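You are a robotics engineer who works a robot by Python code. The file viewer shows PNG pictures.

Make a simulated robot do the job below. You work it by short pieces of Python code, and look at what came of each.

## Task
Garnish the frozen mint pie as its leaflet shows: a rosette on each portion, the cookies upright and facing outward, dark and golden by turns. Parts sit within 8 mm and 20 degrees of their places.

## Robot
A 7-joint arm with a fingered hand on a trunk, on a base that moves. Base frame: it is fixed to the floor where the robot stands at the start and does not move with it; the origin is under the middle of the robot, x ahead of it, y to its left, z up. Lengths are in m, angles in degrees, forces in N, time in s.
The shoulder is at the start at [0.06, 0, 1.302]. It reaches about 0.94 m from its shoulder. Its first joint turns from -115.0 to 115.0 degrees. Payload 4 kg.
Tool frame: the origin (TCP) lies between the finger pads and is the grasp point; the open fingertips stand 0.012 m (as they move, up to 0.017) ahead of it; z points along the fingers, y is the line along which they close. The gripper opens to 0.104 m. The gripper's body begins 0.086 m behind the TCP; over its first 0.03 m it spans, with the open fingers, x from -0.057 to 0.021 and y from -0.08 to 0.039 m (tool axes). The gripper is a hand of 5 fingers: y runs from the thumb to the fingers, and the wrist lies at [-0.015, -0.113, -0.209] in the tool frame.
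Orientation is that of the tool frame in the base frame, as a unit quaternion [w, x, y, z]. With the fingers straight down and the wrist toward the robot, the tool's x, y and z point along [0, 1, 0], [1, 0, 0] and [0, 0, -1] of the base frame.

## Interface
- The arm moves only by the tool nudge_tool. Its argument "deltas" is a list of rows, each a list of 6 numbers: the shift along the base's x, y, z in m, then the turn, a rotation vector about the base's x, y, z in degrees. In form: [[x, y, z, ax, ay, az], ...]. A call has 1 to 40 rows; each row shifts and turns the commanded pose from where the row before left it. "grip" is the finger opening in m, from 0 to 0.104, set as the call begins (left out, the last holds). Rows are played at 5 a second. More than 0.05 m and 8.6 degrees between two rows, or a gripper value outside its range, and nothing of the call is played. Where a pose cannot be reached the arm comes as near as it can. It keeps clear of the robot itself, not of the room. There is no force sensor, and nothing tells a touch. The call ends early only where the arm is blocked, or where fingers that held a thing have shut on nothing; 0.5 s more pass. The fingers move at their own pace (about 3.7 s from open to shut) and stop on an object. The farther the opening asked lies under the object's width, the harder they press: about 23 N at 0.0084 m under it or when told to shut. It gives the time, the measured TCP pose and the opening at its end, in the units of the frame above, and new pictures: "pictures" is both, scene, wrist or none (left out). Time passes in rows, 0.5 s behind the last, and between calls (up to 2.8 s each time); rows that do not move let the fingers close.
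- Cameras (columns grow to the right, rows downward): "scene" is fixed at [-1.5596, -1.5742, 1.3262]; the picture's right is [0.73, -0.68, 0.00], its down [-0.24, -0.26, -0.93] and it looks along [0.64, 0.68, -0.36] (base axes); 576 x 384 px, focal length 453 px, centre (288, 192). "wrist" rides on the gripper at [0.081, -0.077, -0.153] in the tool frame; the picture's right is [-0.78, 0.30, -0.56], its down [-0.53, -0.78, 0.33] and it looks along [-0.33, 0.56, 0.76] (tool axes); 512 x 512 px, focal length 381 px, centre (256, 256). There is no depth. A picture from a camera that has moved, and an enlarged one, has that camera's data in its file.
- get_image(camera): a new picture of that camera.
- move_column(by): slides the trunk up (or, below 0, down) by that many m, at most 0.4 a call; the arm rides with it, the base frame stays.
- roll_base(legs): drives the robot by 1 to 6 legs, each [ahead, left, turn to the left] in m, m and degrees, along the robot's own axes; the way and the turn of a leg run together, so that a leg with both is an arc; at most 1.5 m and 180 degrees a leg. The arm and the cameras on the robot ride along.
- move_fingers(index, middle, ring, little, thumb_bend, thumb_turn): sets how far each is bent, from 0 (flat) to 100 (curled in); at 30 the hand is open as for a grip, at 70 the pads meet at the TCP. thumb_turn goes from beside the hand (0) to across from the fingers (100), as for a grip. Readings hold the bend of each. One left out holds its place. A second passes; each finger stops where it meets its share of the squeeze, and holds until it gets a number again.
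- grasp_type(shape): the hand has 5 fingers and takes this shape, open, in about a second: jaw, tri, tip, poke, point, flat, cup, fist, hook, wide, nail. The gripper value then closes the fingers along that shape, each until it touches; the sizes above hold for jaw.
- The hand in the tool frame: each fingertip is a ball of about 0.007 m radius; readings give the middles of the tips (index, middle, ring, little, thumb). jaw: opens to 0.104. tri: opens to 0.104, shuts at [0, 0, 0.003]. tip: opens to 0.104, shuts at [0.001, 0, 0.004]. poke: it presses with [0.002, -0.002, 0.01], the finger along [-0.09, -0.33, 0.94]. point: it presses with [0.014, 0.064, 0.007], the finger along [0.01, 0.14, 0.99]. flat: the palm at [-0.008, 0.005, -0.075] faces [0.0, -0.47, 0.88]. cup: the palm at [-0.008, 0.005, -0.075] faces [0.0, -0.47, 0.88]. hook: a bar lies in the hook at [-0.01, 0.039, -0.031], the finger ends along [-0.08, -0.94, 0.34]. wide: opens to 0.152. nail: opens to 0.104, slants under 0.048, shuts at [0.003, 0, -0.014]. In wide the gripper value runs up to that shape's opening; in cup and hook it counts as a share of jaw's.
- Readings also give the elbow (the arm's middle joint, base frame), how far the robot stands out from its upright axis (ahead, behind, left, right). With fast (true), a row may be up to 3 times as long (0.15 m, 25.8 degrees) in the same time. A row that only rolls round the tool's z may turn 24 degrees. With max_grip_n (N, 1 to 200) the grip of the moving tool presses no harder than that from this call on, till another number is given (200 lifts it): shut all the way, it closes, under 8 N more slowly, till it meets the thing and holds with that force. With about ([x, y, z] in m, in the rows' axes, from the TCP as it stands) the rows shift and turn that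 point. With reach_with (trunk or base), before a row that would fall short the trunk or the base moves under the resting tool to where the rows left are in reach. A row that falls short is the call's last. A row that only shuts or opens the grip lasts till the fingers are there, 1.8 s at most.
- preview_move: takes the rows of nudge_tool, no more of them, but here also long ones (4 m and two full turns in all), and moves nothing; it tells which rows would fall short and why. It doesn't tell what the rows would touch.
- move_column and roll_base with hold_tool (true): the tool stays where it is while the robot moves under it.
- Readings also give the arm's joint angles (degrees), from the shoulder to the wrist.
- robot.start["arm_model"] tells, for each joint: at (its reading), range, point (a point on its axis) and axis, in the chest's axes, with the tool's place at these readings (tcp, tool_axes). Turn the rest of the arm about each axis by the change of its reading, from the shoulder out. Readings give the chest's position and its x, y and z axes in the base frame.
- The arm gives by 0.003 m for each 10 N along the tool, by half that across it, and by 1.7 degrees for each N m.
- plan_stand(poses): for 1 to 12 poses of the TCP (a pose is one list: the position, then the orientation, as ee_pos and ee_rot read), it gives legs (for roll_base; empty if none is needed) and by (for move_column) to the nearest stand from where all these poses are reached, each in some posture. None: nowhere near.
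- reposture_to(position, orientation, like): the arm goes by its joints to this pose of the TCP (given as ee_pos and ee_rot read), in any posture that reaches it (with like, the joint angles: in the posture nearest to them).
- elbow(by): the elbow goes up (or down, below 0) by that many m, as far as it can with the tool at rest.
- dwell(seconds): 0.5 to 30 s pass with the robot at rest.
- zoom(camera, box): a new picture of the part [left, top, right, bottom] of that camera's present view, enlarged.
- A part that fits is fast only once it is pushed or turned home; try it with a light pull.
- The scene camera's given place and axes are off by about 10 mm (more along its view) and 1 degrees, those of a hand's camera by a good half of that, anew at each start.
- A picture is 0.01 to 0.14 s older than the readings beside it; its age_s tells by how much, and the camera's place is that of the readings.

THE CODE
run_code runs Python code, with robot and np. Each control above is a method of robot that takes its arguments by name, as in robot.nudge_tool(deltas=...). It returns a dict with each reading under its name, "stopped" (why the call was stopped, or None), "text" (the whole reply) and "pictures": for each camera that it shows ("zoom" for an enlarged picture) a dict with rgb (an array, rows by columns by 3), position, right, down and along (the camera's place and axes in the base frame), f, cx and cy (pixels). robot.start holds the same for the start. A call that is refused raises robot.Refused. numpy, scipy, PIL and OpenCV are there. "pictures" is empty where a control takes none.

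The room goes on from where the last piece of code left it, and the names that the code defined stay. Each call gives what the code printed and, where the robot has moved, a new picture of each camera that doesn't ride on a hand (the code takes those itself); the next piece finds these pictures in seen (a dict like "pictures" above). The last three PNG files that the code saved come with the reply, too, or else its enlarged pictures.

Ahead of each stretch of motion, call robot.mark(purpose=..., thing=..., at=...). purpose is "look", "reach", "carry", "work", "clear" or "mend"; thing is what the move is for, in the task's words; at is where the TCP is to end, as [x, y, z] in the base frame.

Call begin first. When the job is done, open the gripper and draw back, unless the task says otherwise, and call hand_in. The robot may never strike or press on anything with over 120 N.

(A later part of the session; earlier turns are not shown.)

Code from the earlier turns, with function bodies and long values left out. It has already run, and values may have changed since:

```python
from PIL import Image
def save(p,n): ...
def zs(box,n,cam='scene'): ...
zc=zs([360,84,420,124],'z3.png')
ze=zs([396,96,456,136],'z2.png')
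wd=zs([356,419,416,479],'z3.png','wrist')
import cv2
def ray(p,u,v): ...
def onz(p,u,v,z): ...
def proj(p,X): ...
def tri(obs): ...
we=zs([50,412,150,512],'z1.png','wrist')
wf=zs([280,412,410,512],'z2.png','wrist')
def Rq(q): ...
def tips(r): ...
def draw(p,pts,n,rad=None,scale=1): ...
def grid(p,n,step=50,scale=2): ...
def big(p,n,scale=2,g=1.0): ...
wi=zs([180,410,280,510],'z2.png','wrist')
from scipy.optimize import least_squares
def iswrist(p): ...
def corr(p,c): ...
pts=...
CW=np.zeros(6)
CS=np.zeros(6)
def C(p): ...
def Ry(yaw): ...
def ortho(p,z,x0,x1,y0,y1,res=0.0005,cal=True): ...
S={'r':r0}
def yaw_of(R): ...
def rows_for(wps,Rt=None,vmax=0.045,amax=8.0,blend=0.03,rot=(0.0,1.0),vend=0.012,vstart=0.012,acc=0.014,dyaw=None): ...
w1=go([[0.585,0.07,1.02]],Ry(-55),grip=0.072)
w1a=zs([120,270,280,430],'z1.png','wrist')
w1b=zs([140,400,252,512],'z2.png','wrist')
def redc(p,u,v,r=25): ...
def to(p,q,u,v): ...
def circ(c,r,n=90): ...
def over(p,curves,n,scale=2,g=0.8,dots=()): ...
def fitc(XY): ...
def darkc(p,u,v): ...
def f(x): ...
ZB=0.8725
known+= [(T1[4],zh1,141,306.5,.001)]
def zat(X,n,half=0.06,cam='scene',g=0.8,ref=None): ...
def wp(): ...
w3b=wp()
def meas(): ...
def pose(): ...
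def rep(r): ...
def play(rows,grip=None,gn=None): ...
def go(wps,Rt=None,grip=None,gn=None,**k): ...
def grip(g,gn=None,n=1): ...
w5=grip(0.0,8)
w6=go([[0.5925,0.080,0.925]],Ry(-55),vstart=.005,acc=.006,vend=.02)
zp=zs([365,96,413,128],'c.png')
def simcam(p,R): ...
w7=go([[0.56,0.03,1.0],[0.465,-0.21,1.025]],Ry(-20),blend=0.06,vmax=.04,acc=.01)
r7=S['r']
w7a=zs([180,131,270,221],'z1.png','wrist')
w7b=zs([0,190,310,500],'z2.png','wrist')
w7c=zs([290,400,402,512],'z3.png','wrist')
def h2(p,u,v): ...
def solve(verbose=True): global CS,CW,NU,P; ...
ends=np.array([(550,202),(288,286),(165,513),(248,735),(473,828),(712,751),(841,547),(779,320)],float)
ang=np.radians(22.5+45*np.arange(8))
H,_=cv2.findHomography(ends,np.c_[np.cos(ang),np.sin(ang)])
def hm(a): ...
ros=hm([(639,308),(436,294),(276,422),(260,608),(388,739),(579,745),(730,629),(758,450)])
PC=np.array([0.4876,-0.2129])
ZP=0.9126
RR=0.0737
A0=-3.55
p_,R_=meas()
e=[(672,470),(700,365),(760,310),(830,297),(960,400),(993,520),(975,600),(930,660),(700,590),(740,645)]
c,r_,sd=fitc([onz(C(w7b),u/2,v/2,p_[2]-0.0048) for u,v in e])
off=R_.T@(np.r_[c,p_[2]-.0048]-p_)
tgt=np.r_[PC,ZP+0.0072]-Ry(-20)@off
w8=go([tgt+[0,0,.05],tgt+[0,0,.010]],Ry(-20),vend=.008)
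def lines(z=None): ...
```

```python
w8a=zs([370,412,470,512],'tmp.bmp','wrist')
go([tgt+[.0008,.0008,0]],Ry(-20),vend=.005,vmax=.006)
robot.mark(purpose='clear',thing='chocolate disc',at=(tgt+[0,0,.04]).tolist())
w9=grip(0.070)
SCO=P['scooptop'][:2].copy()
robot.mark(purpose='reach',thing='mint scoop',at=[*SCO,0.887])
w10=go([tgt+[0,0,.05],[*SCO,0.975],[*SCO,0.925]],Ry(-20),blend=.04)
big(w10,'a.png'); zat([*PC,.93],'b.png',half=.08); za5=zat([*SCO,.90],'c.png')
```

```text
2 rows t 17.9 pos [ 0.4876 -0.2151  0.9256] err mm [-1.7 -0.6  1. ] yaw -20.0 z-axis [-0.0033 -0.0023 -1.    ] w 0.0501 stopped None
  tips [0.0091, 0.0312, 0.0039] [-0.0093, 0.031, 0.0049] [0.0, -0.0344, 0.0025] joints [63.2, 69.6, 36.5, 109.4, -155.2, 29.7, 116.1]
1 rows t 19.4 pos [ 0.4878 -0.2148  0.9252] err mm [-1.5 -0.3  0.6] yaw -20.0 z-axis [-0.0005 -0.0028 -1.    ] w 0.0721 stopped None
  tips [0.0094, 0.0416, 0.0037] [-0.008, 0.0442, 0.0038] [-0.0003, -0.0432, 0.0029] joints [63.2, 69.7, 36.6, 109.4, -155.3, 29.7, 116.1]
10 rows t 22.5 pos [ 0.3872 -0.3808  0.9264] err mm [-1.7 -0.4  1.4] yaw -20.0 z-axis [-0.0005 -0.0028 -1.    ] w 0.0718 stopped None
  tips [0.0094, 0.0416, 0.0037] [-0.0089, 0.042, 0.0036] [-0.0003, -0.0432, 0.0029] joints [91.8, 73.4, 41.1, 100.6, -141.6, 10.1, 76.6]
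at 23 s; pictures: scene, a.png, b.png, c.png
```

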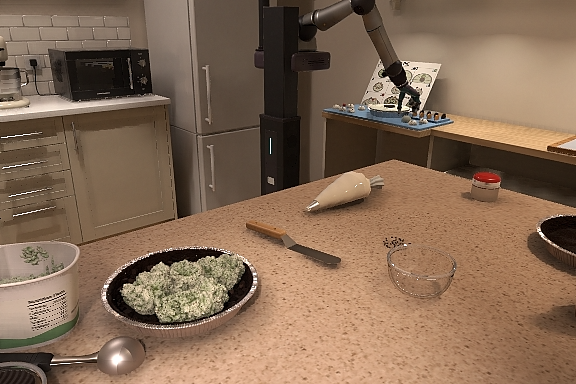

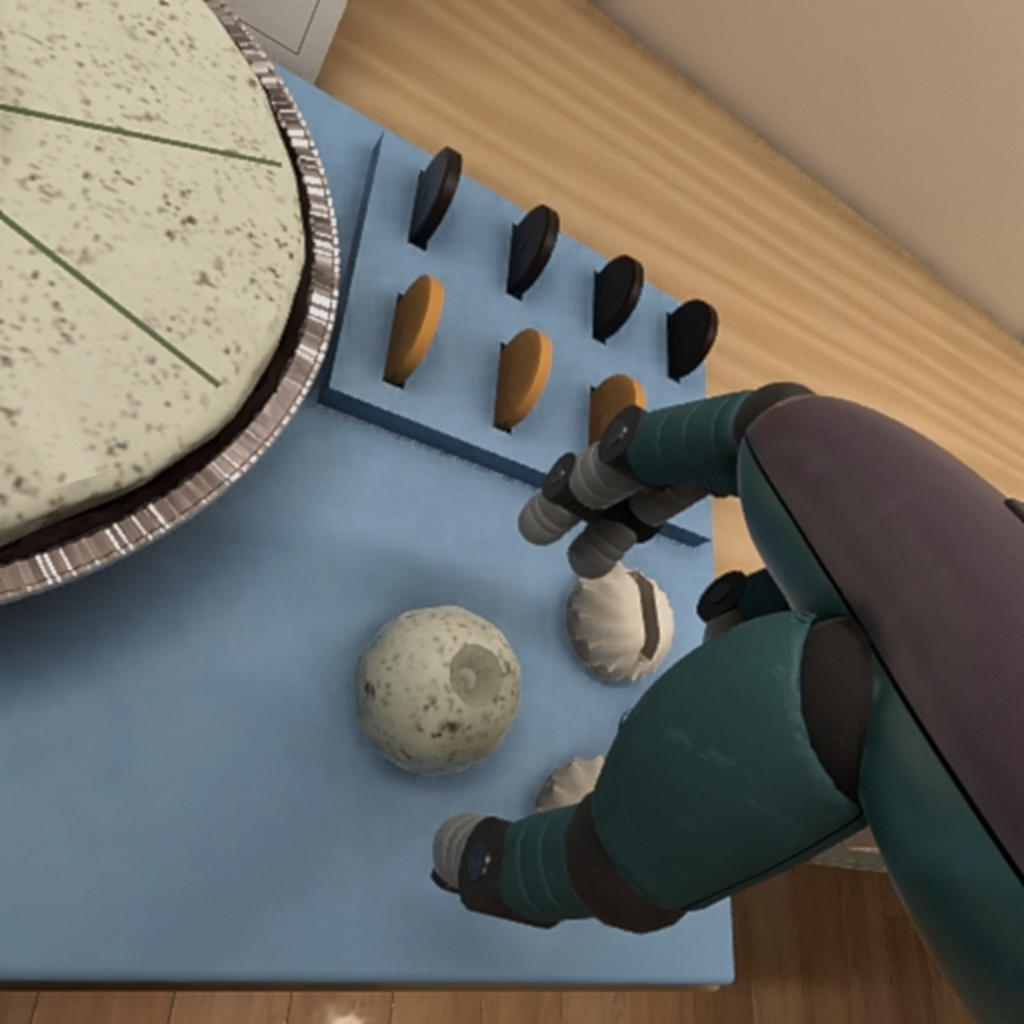

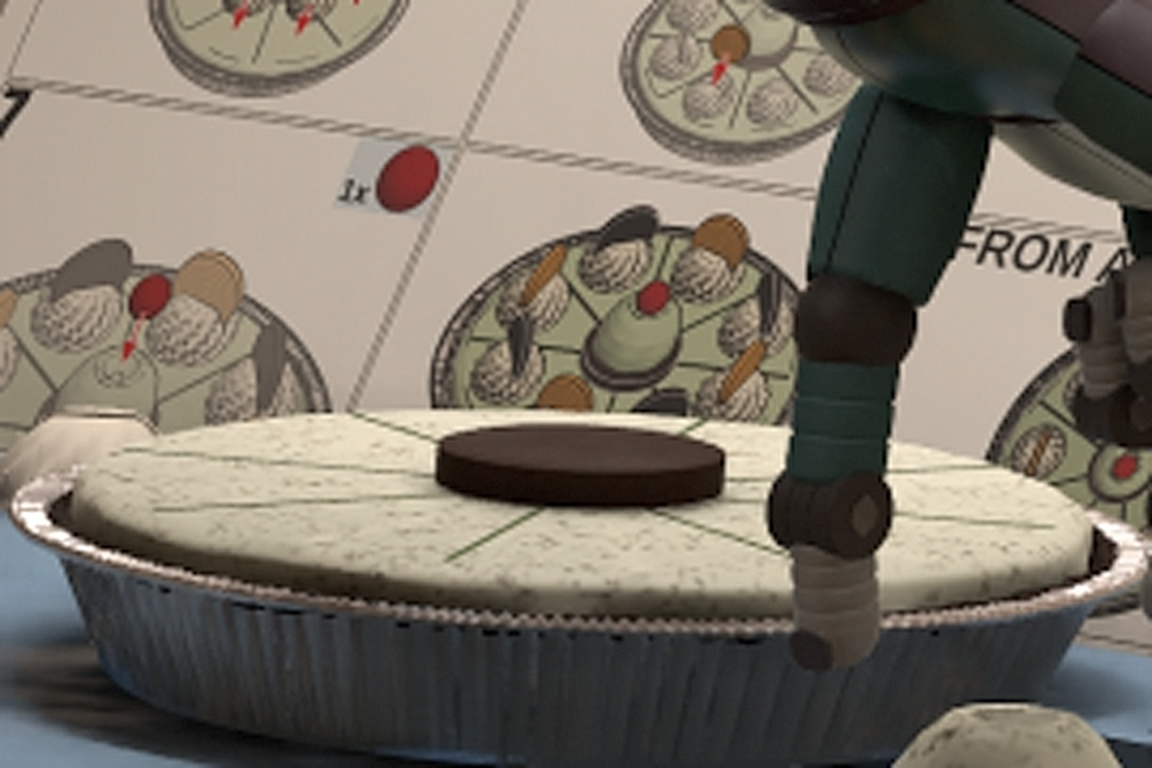

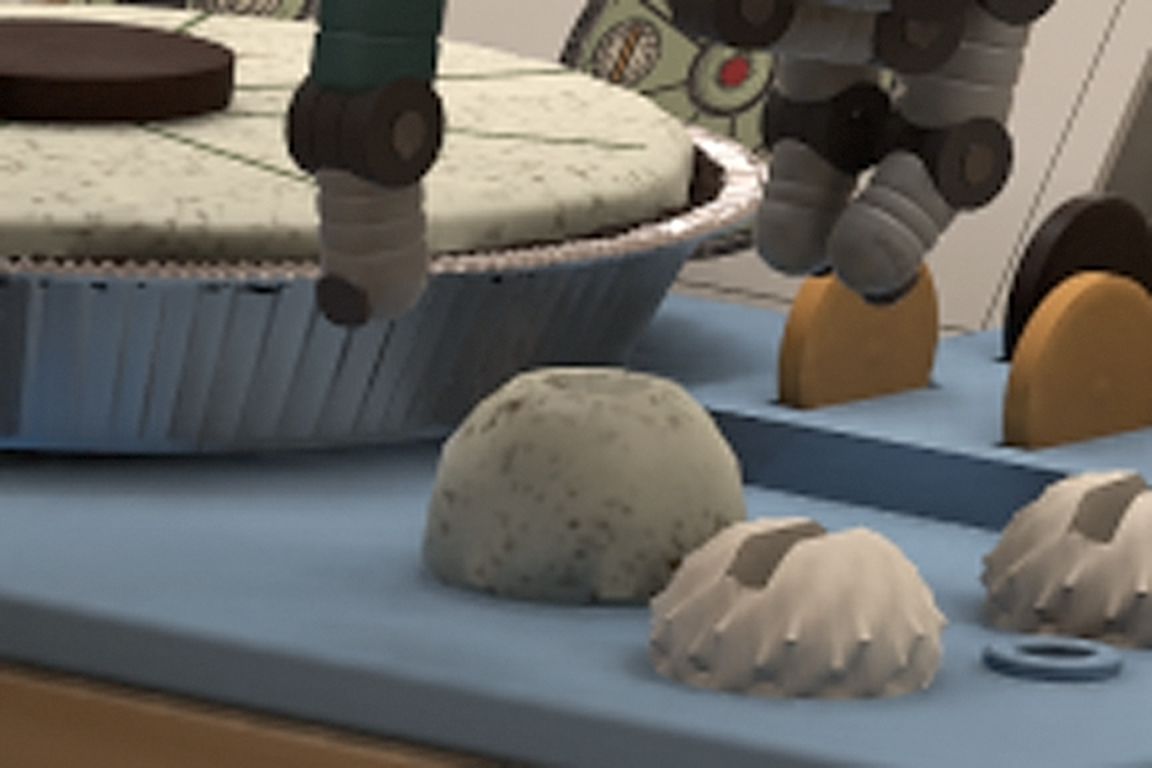

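```python
print(S['r']['text'])
S['cmd']=(S['cmd'][0]+[-.0012,-.0004,.0008],S['cmd'][1])
w10a=zs([170,270,350,450],'z1.png','wrist')
w10b=zs([180,60,370,250],'z2.png','wrist'); big(w10b,'z2.png',2,.7)
print(onz(C(w10),476/2,676/2,.902),SCO)
over(w10a,[circ([*SCO,ZB],.0245),circ([*SCO,.902],.009)],'z1.png')
over(w10,lines(),'z3.png')
```

```text
time: 22.5
ee_pos: [0.3872, -0.3808, 0.9264]
ee_rot: [0.001, 0.819, 0.573, -0.001]
width: 0.0718
shape: tri
bend: [43.0, 43.0, 95.0, 96.0, 42.0, 99.0]
fingertips: [[0.0094, 0.0416, 0.0037], [-0.0089, 0.042, 0.0036], [-0.025, -0.0073, -0.0552], [-0.0362, -0.0076, -0.062], [-0.0003, -0.0432, 0.0029]]
joint angles: [91.8, 73.4, 41.1, 100.6, -141.6, 10.1, 76.6]
elbow: [0.0504, -0.3332, 1.4026]
joints allow a turn about the tool's z of: [160.0, -310.0]
trunk travel left (down, up): [-0.882, 0.108]
robot x, y, heading: [-0.0009, -0.0016, -0.0]
stands out: [0.454, 0.276, 0.276, 0.447]
chest position: [0.0008, -0.0019, 1.3029]
chest axes: [[1.0, 0.0, -0.0005], [0.0, 1.0, 0.0012], [0.0005, -0.0012, 1.0]]
[ 0.388  -0.3789  0.902 ] [ 0.3889 -0.3804]
at 23 s; pictures: z2.png, z1.png, z3.png
```

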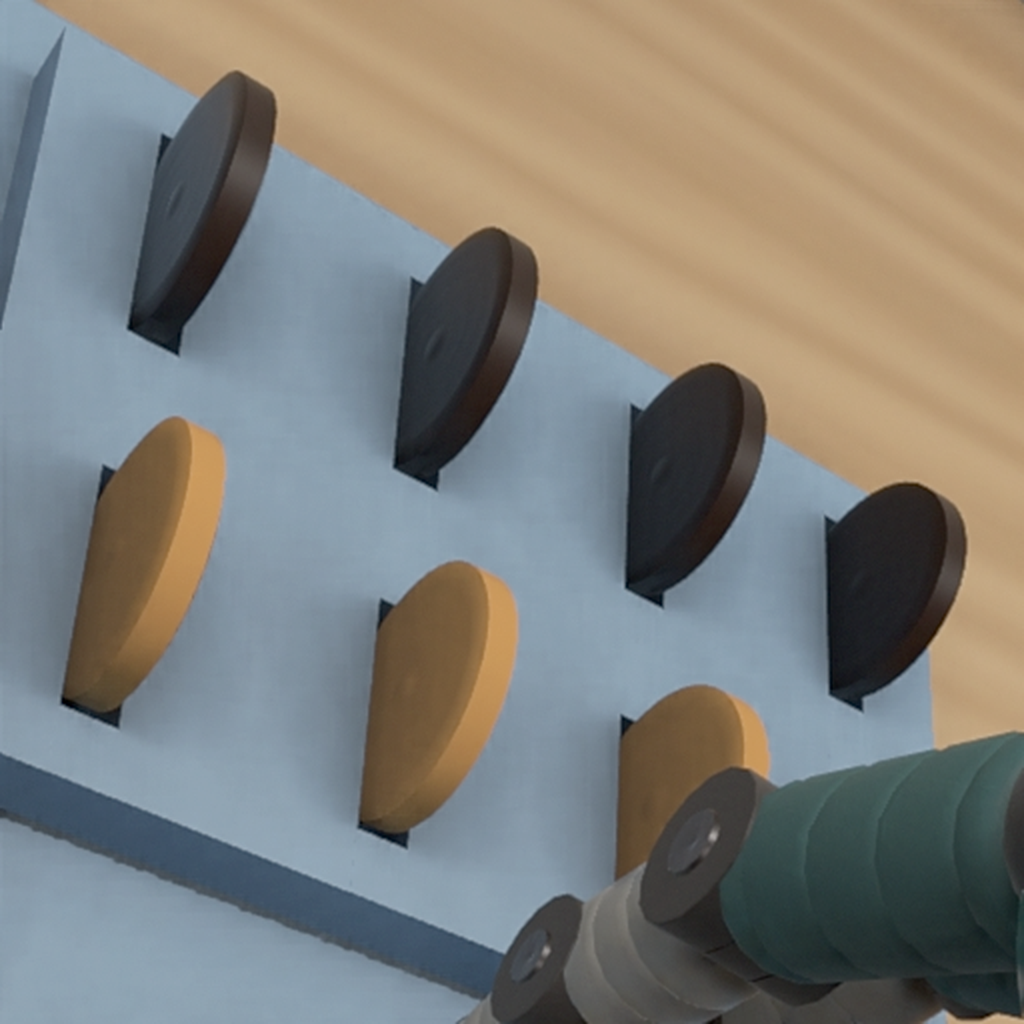

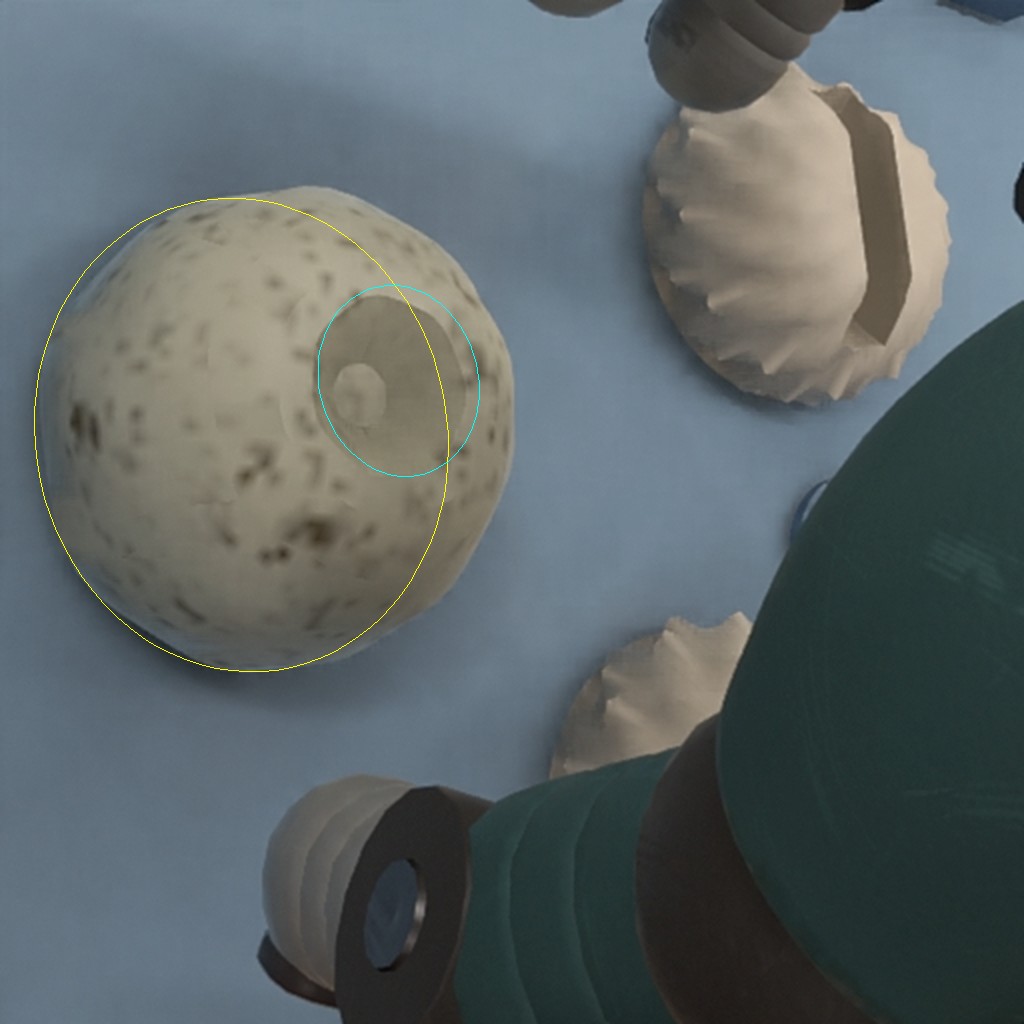

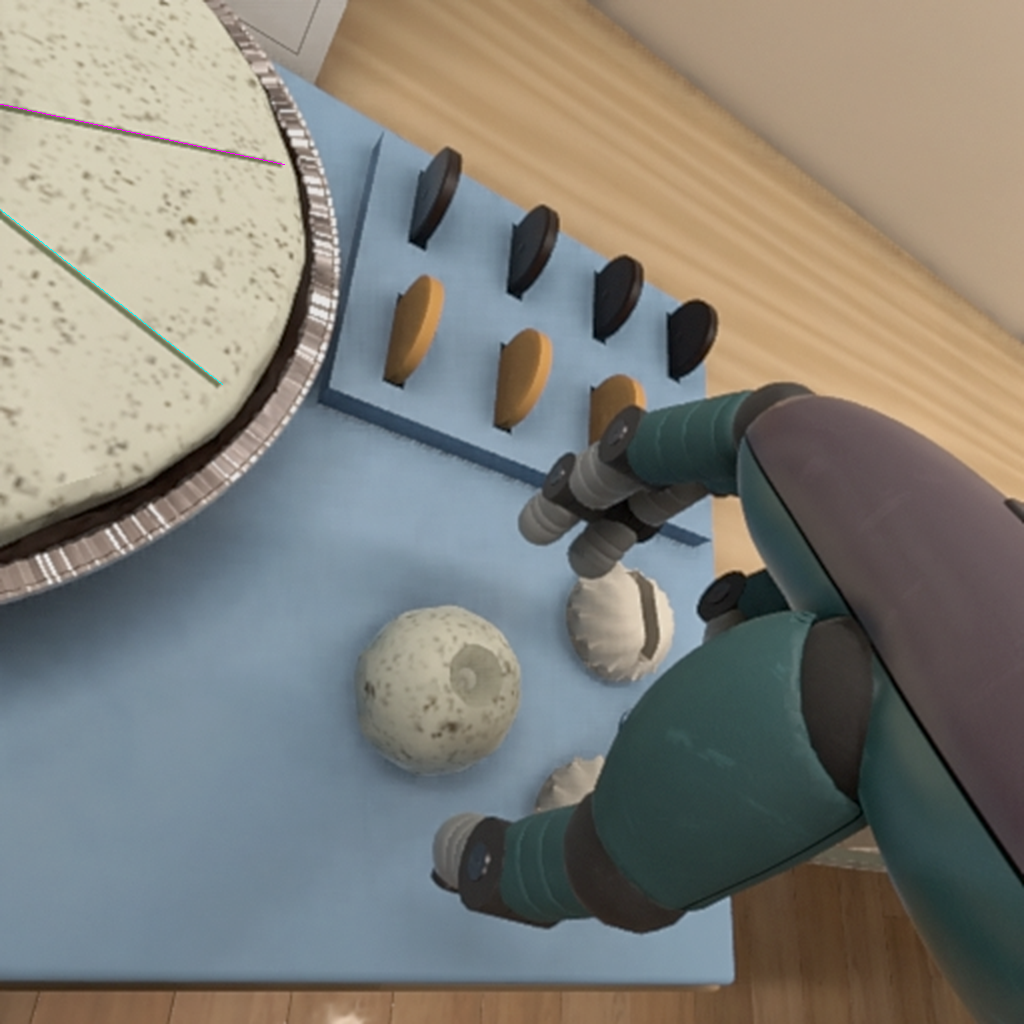

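```python
SCO=np.array([0.3884,-0.3798])
w11=go([[*SCO,0.91],[*SCO,0.8865]],Ry(-20),grip=0.064,vend=.006,vmax=.014)
assert abs(meas()[0][2]-0.8865)<0.0025
w12=grip(0.0,8)
assert 0.036<S['r']['width']<0.052
zg=meas()[0][2]
robot.mark(purpose='carry',thing='mint scoop',at=[*PC,0.934])
w13=go([[*SCO,0.925]],Ry(-20),vstart=.005,acc=.006,vend=.02)
big(w13,'a.png'); zat([*SCO,.91],'b.png');
```

```text
4 rows t 23.8 pos [ 0.3889 -0.3794  0.8872] err mm [0.5 0.4 0.7] yaw -20.0 z-axis [-0.0016 -0.0011 -1.    ] w 0.0649 stopped None
  tips [0.0073, 0.0386, 0.0032] [-0.008, 0.0387, 0.0046] [0.0, -0.0391, 0.0034] joints [92.7, 81.0, 42.3, 97.3, -144.9, 12.6, 74.3]
1 rows t 25.8 pos [ 0.3888 -0.3796  0.8871] err mm [0.4 0.2 0.6] yaw -20.0 z-axis [-0.0005 -0.0028 -1.    ] w 0.0387 stopped None
  tips [0.0094, 0.0244, 0.0034] [-0.0081, 0.0248, 0.0041] [0.0001, -0.0303, 0.0038] joints [92.8, 81.0, 42.3, 97.3, -145.0, 12.6, 74.3]
4 rows t 27.2 pos [ 0.39   -0.3782  0.9243] err mm [ 1.6  1.6 -0.7] yaw -20.0 z-axis [-0.0005 -0.0028 -1.    ] w 0.0387 stopped None
  tips [0.0094, 0.0244, 0.0034] [-0.0081, 0.0248, 0.0041] [0.0001, -0.0303, 0.0038] joints [92.1, 74.1, 41.9, 100.6, -140.2, 10.9, 74.5]
at 27 s; pictures: scene, a.png, b.png
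```

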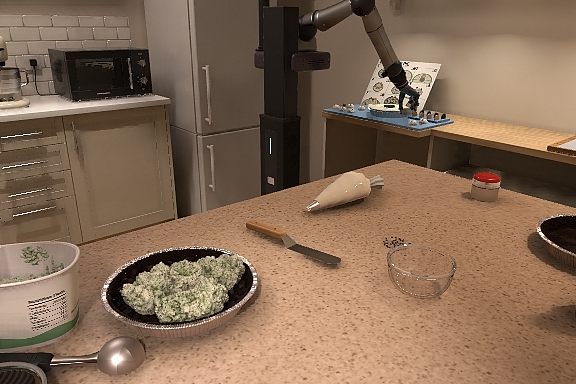

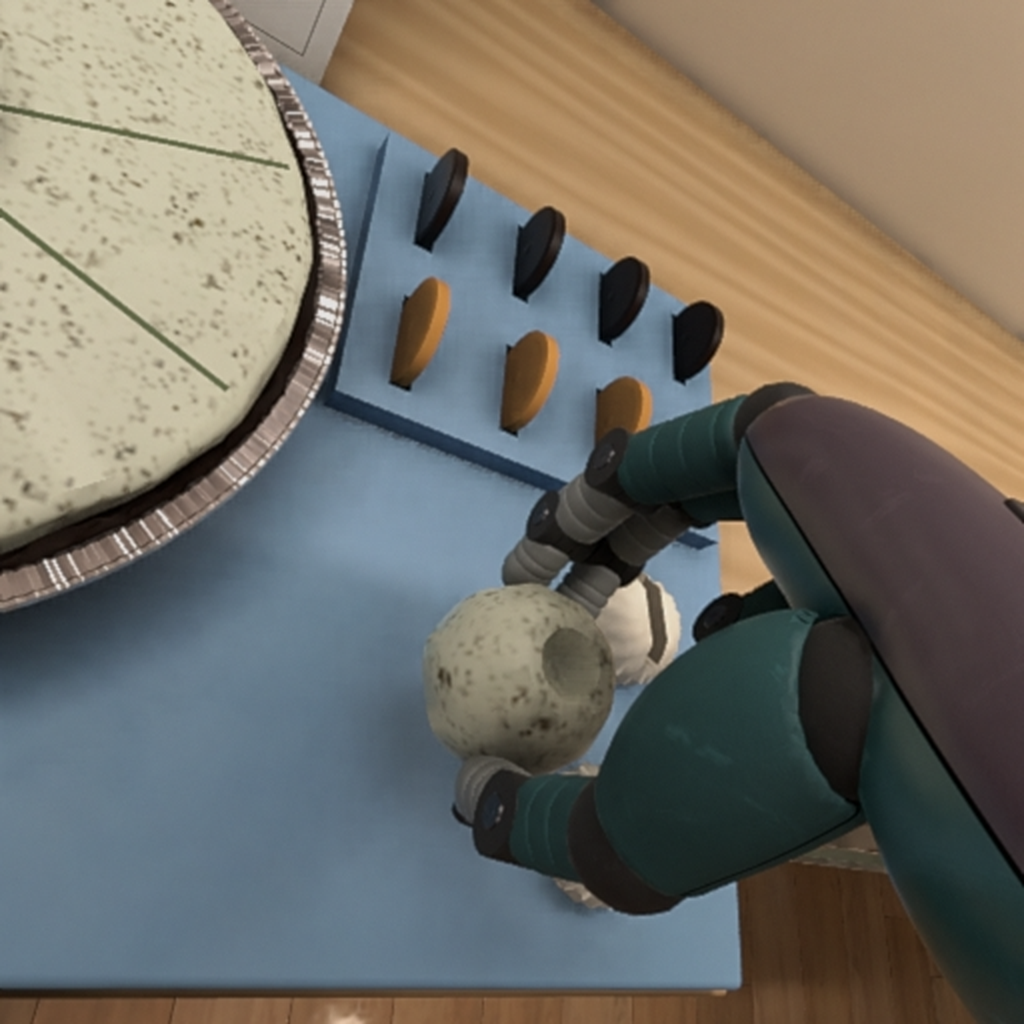

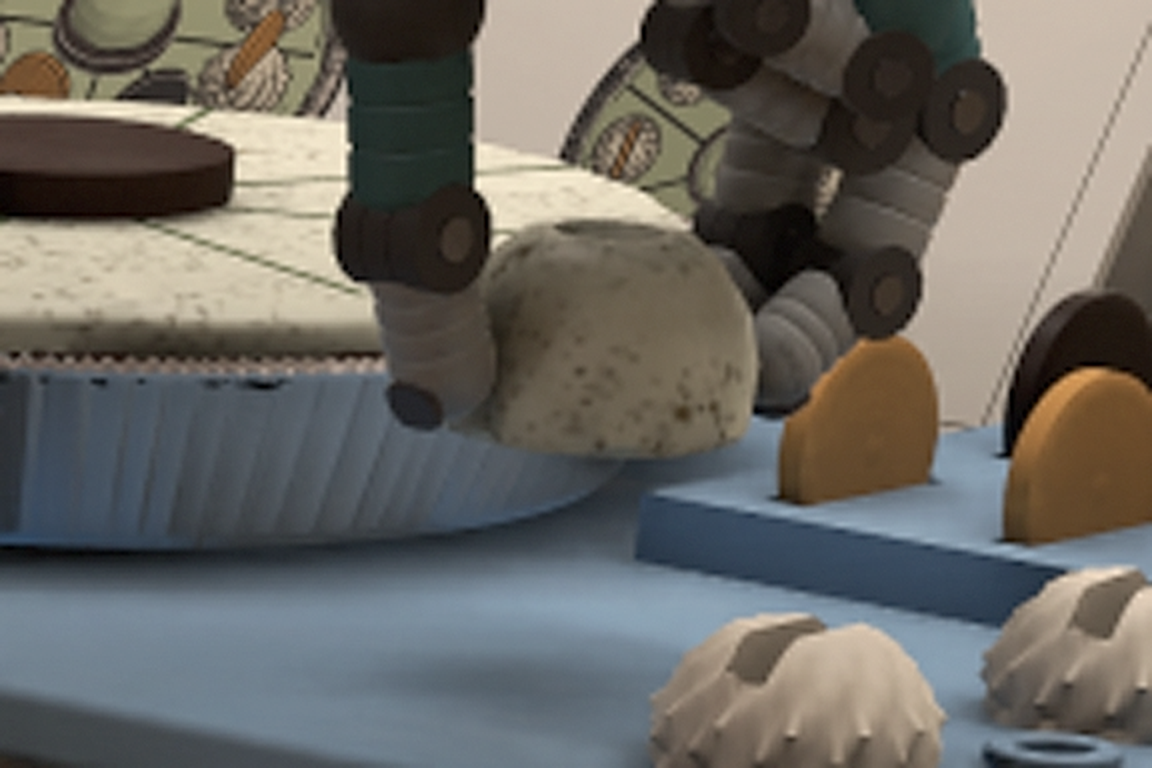

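```python
p_,R_=meas()
off=R_.T@(onz(C(w13),571/2,661/2,p_[2]+0.902-zg)-p_); print(off)
off[2]=0
tgt=np.r_[PC,ZP+0.0072+zg-ZB]-Ry(-20)@off; print(tgt)
w14=go([[*SCO,0.965],[tgt[0],tgt[1],0.975],tgt+[0,0,.008]],Ry(-20),vend=.008,vmax=.04)
over(w14,lines()+[circ([*PC,ZP+.0072],.0287),circ([*PC,ZP+.0072+.008+.0295],.009)],'a.png'); zat([*PC,.93],'b.png');
```

```text
[-0.0025 -0.0028 -0.0149]
[ 0.4911 -0.2115  0.9344]
10 rows t 29.7 pos [ 0.4929 -0.2116  0.9421] err mm [ 1.8 -0.1 -0.3] yaw -20.0 z-axis [-0.0016 -0.0011 -1.    ] w 0.0385 stopped None
  tips [0.0094, 0.0244, 0.0034] [-0.0081, 0.0248, 0.0041] [0.0008, -0.0295, 0.0024] joints [74.5, 78.1, 52.2, 110.6, -142.4, 38.0, 90.4]
at 30 s; pictures: scene, a.png, b.png
```

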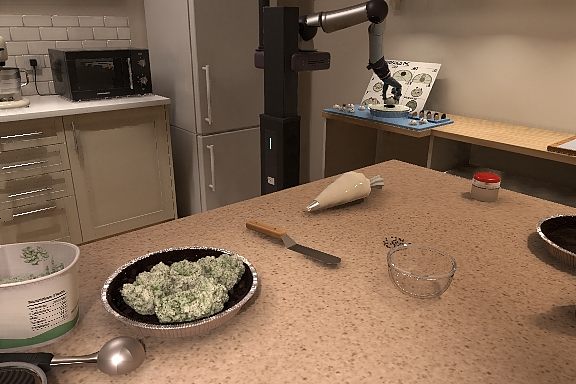

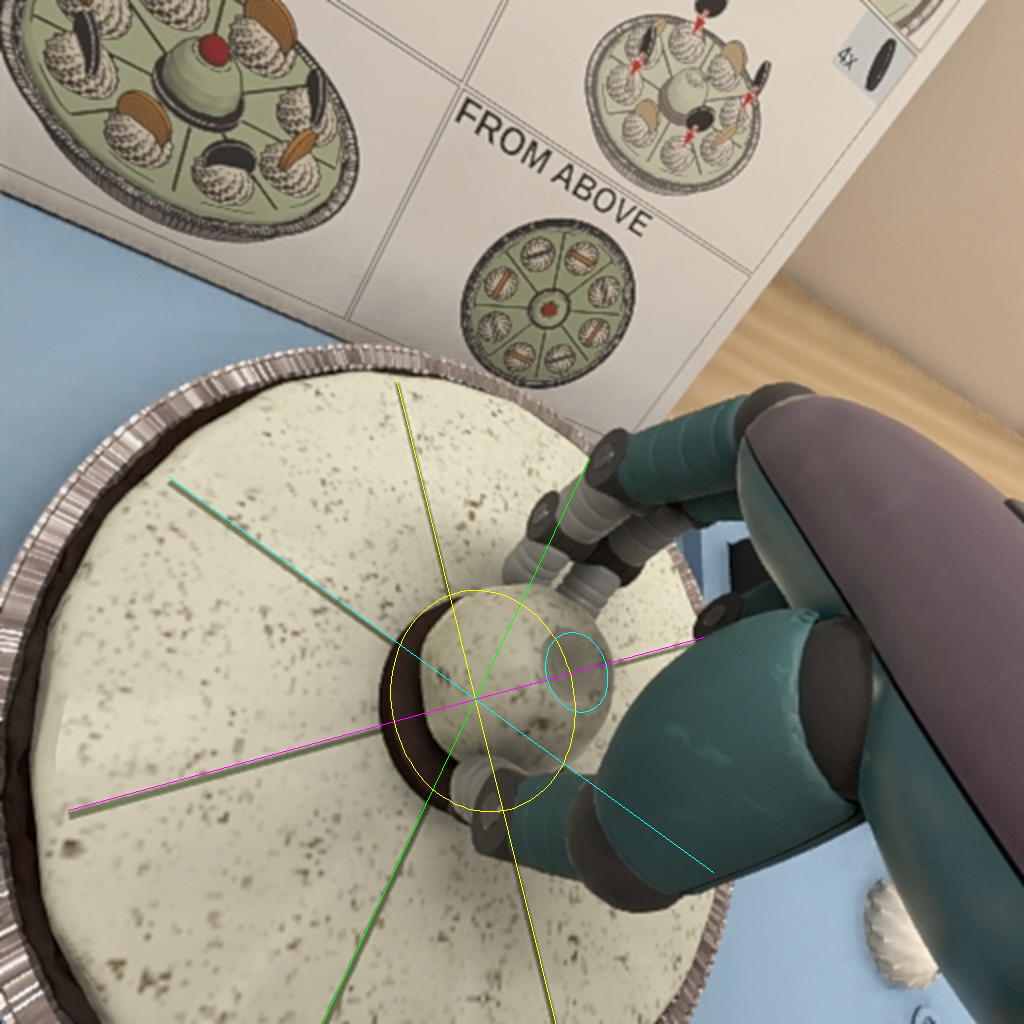

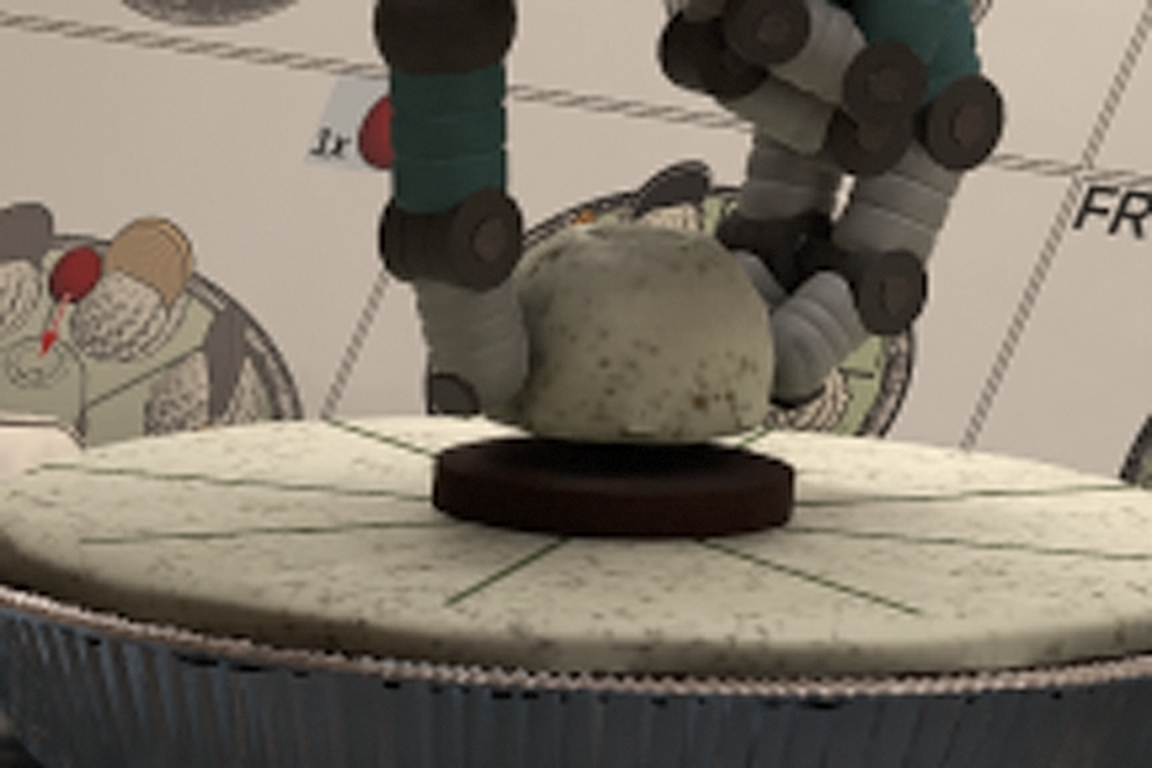

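```python
go([tgt+[-.002,.0005,-.0003]],Ry(-20),vend=.005,vmax=.006)
robot.mark(purpose='clear',thing='mint scoop',at=(tgt+[0,0,.04]).tolist())
w15=grip(0.059)
zL=zs([324,98,364,124],'z1.png'); big(zL,'z1.png')
o1=ortho(w1,.890,.36,.64,-.10,.14,.0003); Image.fromarray(o1).save('o1.png')
o2=np.hstack([ortho(p,.890,.30,.48,-.50,-.38,.0003) for p in (w7,w10,w8)]); Image.fromarray(o2).save('o2.png')
```

```text
2 rows t 30.7 pos [ 0.4914 -0.2096  0.9344] err mm [2.3 1.4 0.3] yaw -20.0 z-axis [-0.001  -0.0056 -1.    ] w 0.0385 stopped None
  tips [0.0094, 0.0244, 0.0034] [-0.0081, 0.0248, 0.0041] [0.0008, -0.0295, 0.0024] joints [74.7, 79.4, 51.9, 110.4, -144.1, 38.4, 90.8]
1 rows t 32.0 pos [ 0.4897 -0.21    0.9345] err mm [0.6 1.  0.4] yaw -20.0 z-axis [-0.0028  0.0005 -1.    ] w 0.0591 stopped None
  tips [0.0088, 0.037, 0.0045] [-0.0074, 0.0363, 0.0038] [-0.0004, -0.0374, 0.0026] joints [74.7, 79.6, 51.8, 110.3, -144.2, 38.4, 90.9]
at 32 s; pictures: scene, z1.png, o1.png, o2.png
```

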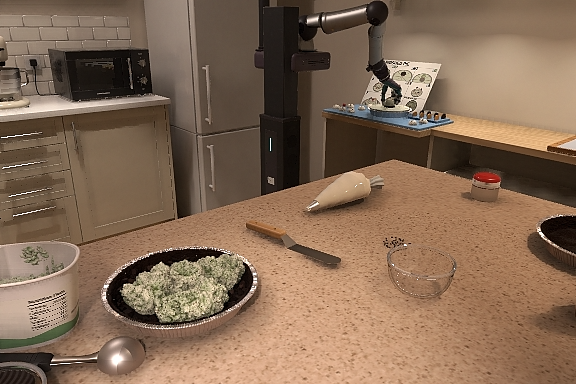

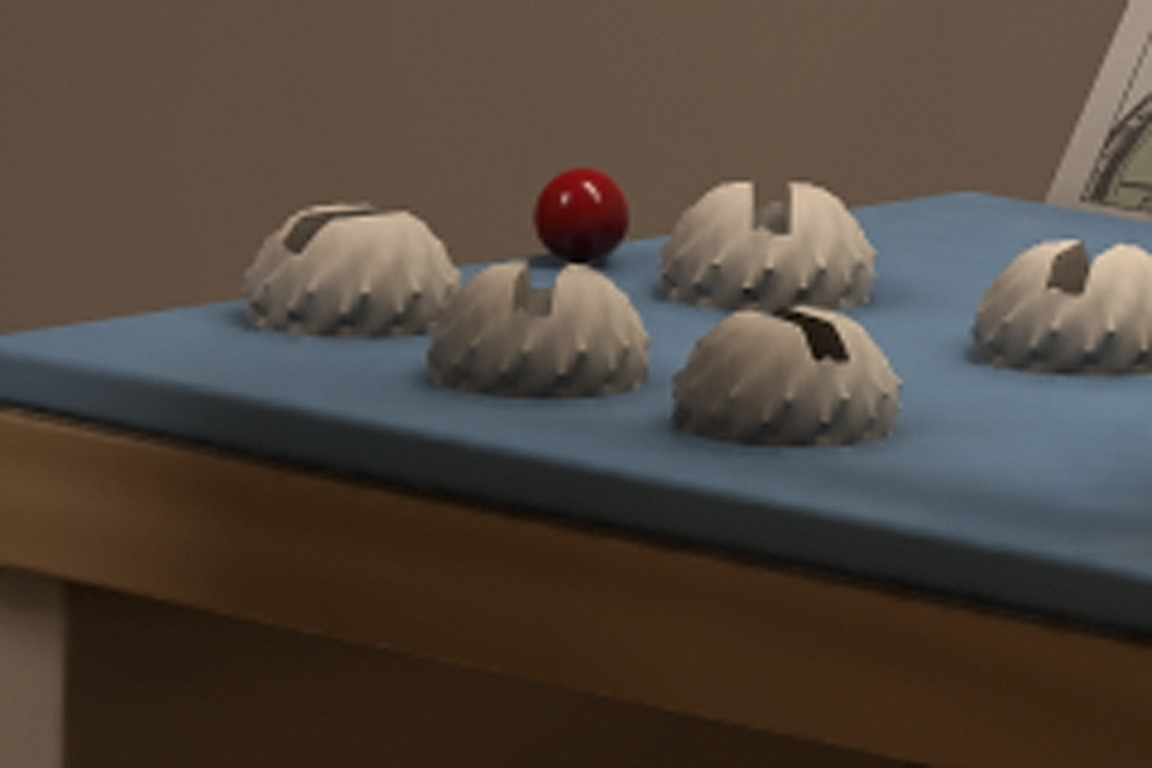

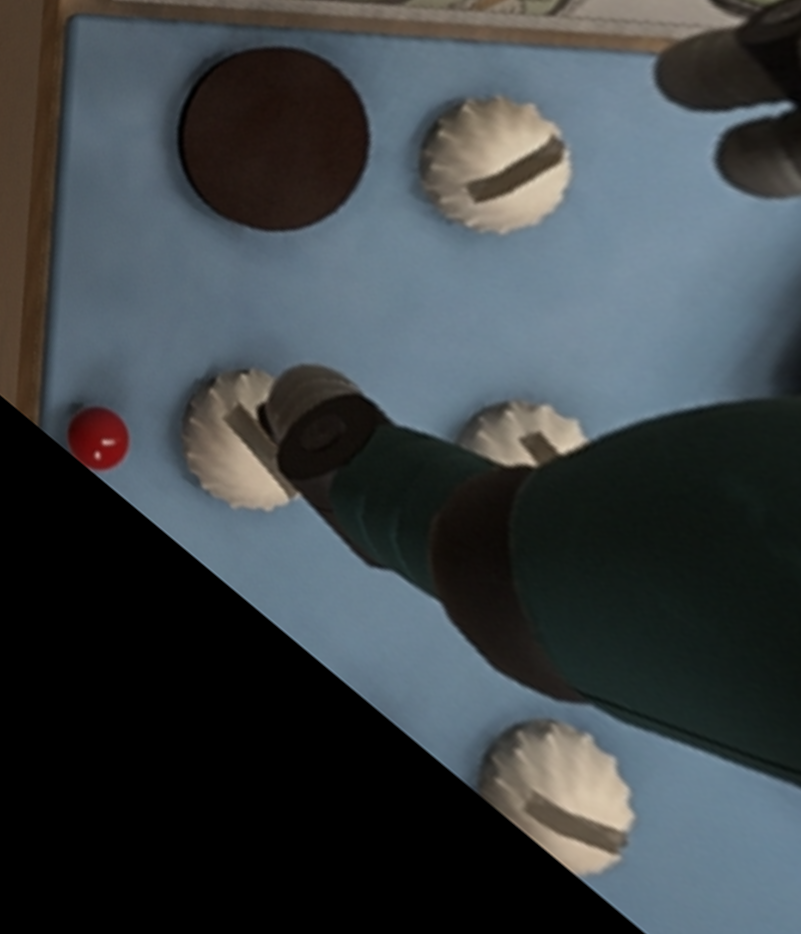

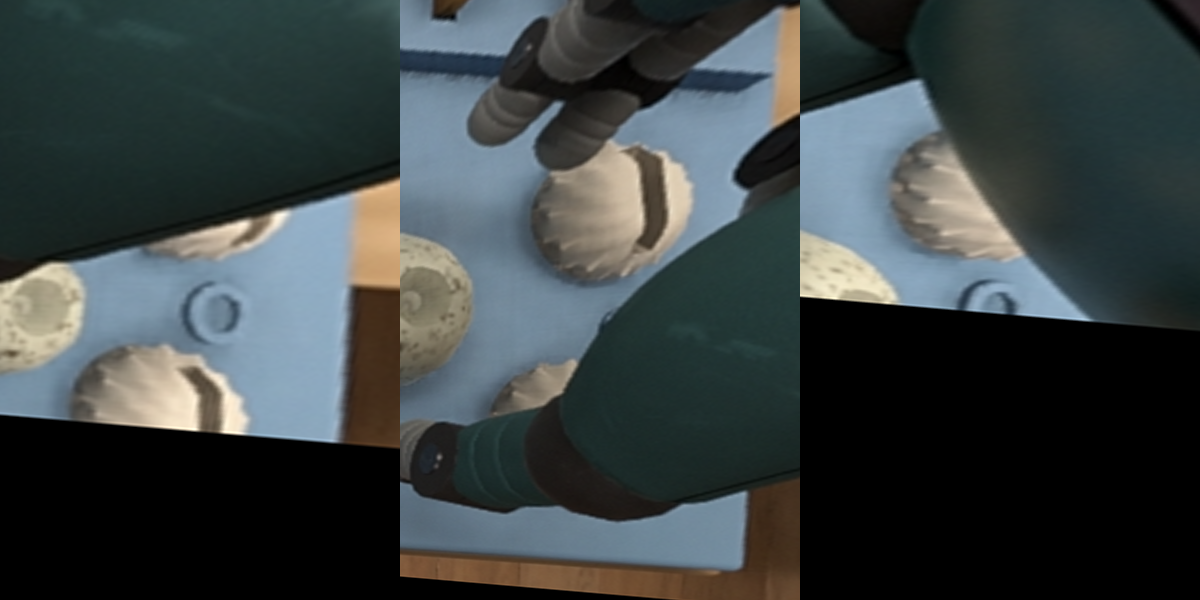

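```python
for nm,ob in dict(a=[h2(w1a,771,364),h2(wi,408,196)],b=[h2(w1a,820,160),h2(wi,648,72)],c=[h2(w1b,610,472),(we,398,296)],d=[h2(w1b,928,573),(we,434,486),h2(zL,754,230)],e=[(we,472,465),h2(zL,790,233)]).items():
    print(nm,tri([(C(p),u,v) for p,u,v in ob]))
def slot_from(p,cs,z):
    X=np.array([onz(C(p),u,v,z) for u,v in cs]); c=X.mean(0); U,s,Vt=np.linalg.svd(X[:,:2]-c[:2])
    return c[:2],np.degrees(np.arctan2(Vt[0,1],Vt[0,0]))%180,s
print(slot_from(w1a,np.array([(820,160),(853,168),(771,364),(737,340)])/2,ZB+.0155))
print(slot_from(we,[(398,296),(430,277),(434,486),(472,465)],ZB+.0155))
print(slot_from(w10a,np.array([(812,92),(848,87),(885,344),(846,340)])/2,ZB+.0155))
for n,(u,v) in dict(R6=(351,319),R5=(538,379),R4=(786,427),R3=(1083,357),R2=(768,294)).items(): print(n,onz(C(zL),u/2,v/2,ZB))
```

```text
a (array([ 0.5787, -0.0061,  0.8851]), [np.float64(0.0003974908770275301), np.float64(0.00039749087702756864)])
b (array([ 0.6001, -0.028 ,  0.8876]), [np.float64(0.000483887906952598), np.float64(0.00048388790695260277)])
c (array([0.5136, 0.0717, 0.8866]), [np.float64(0.0006685225196729515), np.float64(0.0006685225196729887)])
d (array([0.4895, 0.0519, 0.8877]), [np.float64(0.0005848309441324028), np.float64(0.0007407547482584932), np.float64(0.00025048054052619696)])
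e (array([0.4939, 0.0462, 0.8874]), [np.float64(0.00042051073601018473), np.float64(0.00042051073601045036)])
(array([ 0.5899, -0.0158]), np.float64(121.27396684904699), array([0.032 , 0.0057]))
(array([0.5039, 0.0591]), np.float64(40.65192180367487), array([0.0318, 0.0065]))
(array([ 0.4211, -0.4523]), np.float64(6.492917734387532), array([0.0316, 0.0063]))
R6 [0.421  0.0968 0.8725]
R5 [0.3967 0.0289 0.8725]
R4 [ 0.3917 -0.0358  0.8725]
R3 [ 0.4928 -0.0274  0.8725]
R2 [0.5038 0.0593 0.8725]
at 32 s; pictures: none, as the robot has not moved
```

```python
ROS={'R1':[.590,-.016,121],'R2':[.504,.059,40.6],'R3':[.496,-.024,28],'R4':[.394,-.034,63],'R5':[.397,.029,44],'R6':[.421,.097,3],'R7':[.348,-.441,6],'R8':[.421,-.452,6.5]}
def u2(a): return np.array([np.cos(np.radians(a)),np.sin(np.radians(a))])
def rosw(x,y,a,z=ZB):
    d=u2(a);n=u2(a+90);c=np.array([x,y])
    return [circ([x,y,z],.021),np.array([[*(c+i*.016*d+j*.0032*n),z+.0148] for i,j in [(1,1),(1,-1),(-1,-1),(-1,1),(1,1)]])]
over(zL,sum([rosw(*v) for v in ROS.values()],[]),'z1.png')
over(za5,sum([rosw(*ROS[k]) for k in ('R7','R8')],[]),'z2.png')
def hand_tri(g):
    return np.array([[0,-g,.003,.0085],[0,-g-.005,-.019,.010],[0,-.04,-.055,.012],[.009,g,.004,.0075],[-.009,g,.004,.0075],
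     [.012,g+.0146,-.006,.009],[-.016,g+.0146,-.006,.009],[.012,g+.025,-.034,.01],[-.016,g+.025,-.034,.01],[-.028,.02,-.037,.008],[-.026,0,-.042,.007],
     [.081,-.077,-.153,.035],[-.015,-.113,-.209,.06],[-.015,-.06,-.14,.045]])
LA=u2(A0); LN=np.cross(P['TL']-P['BL'],P['above']-P['BL']); LN/=np.linalg.norm(LN); LN*=-np.sign(LN[0])
def clear(H,p,R,sph,cyl=()):
    X=np.array(p)+H[:,:3]@R.T; m=((X-P['BL'])@LN-H[:,3]).min()
    if len(sph):
        s=np.array(sph); m=min(m,(np.linalg.norm(X[:,None]-s[None,:,:3],axis=2)-H[:,3:4]-s[None,:,3]).min())
    for x,y,zt,r in cyl:
        dr=np.hypot(X[:,0]-x,X[:,1]-y)-r; dz=X[:,2]-zt
        m=min(m,(np.where((dr>0)&(dz>0),np.hypot(dr,dz),np.maximum(dr,dz))-H[:,3]).min())
    return m
PA=[A0+45*k for k in range(8)]; PP=[PC+RR*u2(a) for a in PA]
from functools import lru_cache
Hp=hand_tri(.036); Hr=hand_tri(.034)
YS=np.arange(-115,101,5)
RY={y:Ry(y) for y in range(-180,181)}
@lru_cache(None)
def cpick(n,left,y):
    sph=[[*ROS[k][:2],ZB+.003,.0235] for k in left if k!=n]+[[*P['cherry'],.016]]
    return clear(Hp,[*ROS[n][:2],ZB+.0135],RY[y],sph,[(*PC,.913,.117)])
@lru_cache(None)
def cplace(k,nb,y):
    sph=[[*PP[j],ZP+.003,.0235] for j in nb]+[[*PC,ZP+.014,.025]]
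    return clear(Hr,[*PP[k],ZP+.0135],RY[y],sph,[(*PC,ZP+.0072,.029)])
def plan(left,done,yaw,pos,B=400,mc=.0035):
    beam=[(0,tuple(left),tuple(done),yaw,tuple(pos),())]
    for step in range(len(left)):
        nxt={}
        for cost,l,d,y0,p0,h in beam:
            for n in l:
                for k in range(8):
                    if k in d: continue
                    nb=tuple(j for j in ((k-1)%8,(k+1)%8) if j in d)
                    rot=(PA[k]+90-ROS[n][2]+90)%180-90
                    for yp in YS:
                        yp=int(yp); c2=cplace(k,nb,yp)
                        if c2<mc: continue
                        yg=int(round(yp-rot))
                        if not -115<=yg<=(40 if ROS[n][1]<-.3 else 100): continue
                        c1=cpick(n,l,yg)
                        if c1<.006: continue
                        c=cost+max(40,abs(yg-y0))/8+max(40,abs(rot))/8+.02*(abs(yg-y0)+abs(rot))+.01*(abs(yg+10)+abs(yp+20))+(np.hypot(p0[0]-ROS[n][0],p0[1]-ROS[n][1])+np.hypot(*(PP[k]-ROS[n][:2])))/.04+500*max(0,.011-c1)+500*max(0,.009-c2)
                        l2=tuple(x for x in l if x!=n); d2=tuple(sorted(d+(k,))); key=(l2,d2,yp//15)
                        if key not in nxt or nxt[key][0]>c: nxt[key]=(c,l2,d2,yp,tuple(PP[k]),h+((n,k,yg,yp,round(c1*1000,1).item(),round(c2*1000,1).item()),))
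        allb=sorted(nxt.values()); cnt={}; beam=[]
        for b in allb:
            cnt[b[2]]=cnt.get(b[2],0)+1
            if cnt[b[2]]<=B//20: beam.append(b)
    return beam[0] if beam else None
print([(int(y),round(1000*cplace(0,(1,7),int(y)),1).item()) for y in range(-180,181,10)])
import time;t=time.time()
b=plan(list(ROS),[],-20,PC,B=200,mc=.002); print(time.time()-t,b[0]); [print(x) for x in b[5]];
```

```text
[(-180, -6.0), (-170, -10.3), (-160, -10.1), (-150, -6.9), (-140, -12.5), (-130, -14.8), (-120, -12.6), (-110, -11.8), (-100, -15.1), (-90, -13.7), (-80, -8.5), (-70, -8.4), (-60, -6.9), (-50, -3.5), (-40, 1.3), (-30, 6.7), (-20, 5.1), (-10, 3.1), (0, 2.8), (10, 4.4), (20, 7.5), (30, 2.8), (40, -2.2), (50, -6.1), (60, -8.2), (70, -7.9), (80, -10.0), (90, -14.2), (100, -14.2), (110, -10.1), (120, -13.9), (130, -15.0), (140, -11.4), (150, -6.3), (160, -9.6), (170, -8.5), (180, -6.0)]
4.566971063613892 187.94264037068143
('R5', 3, 8, 5, 24.5, 9.9)
('R3', 2, -3, -35, 13.4, 13.6)
('R4', 4, -78, -55, 14.1, 11.8)
('R7', 6, -55, -65, 12.2, 9.6)
('R8', 5, -60, -115, 92.5, 7.5)
('R1', 1, -85, -75, 26.3, 11.3)
('R6', 7, -63, -25, 19.5, 7.5)
('R2', 0, -26, 20, 23.3, 7.5)
at 32 s; pictures: z1.png, z2.png
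```

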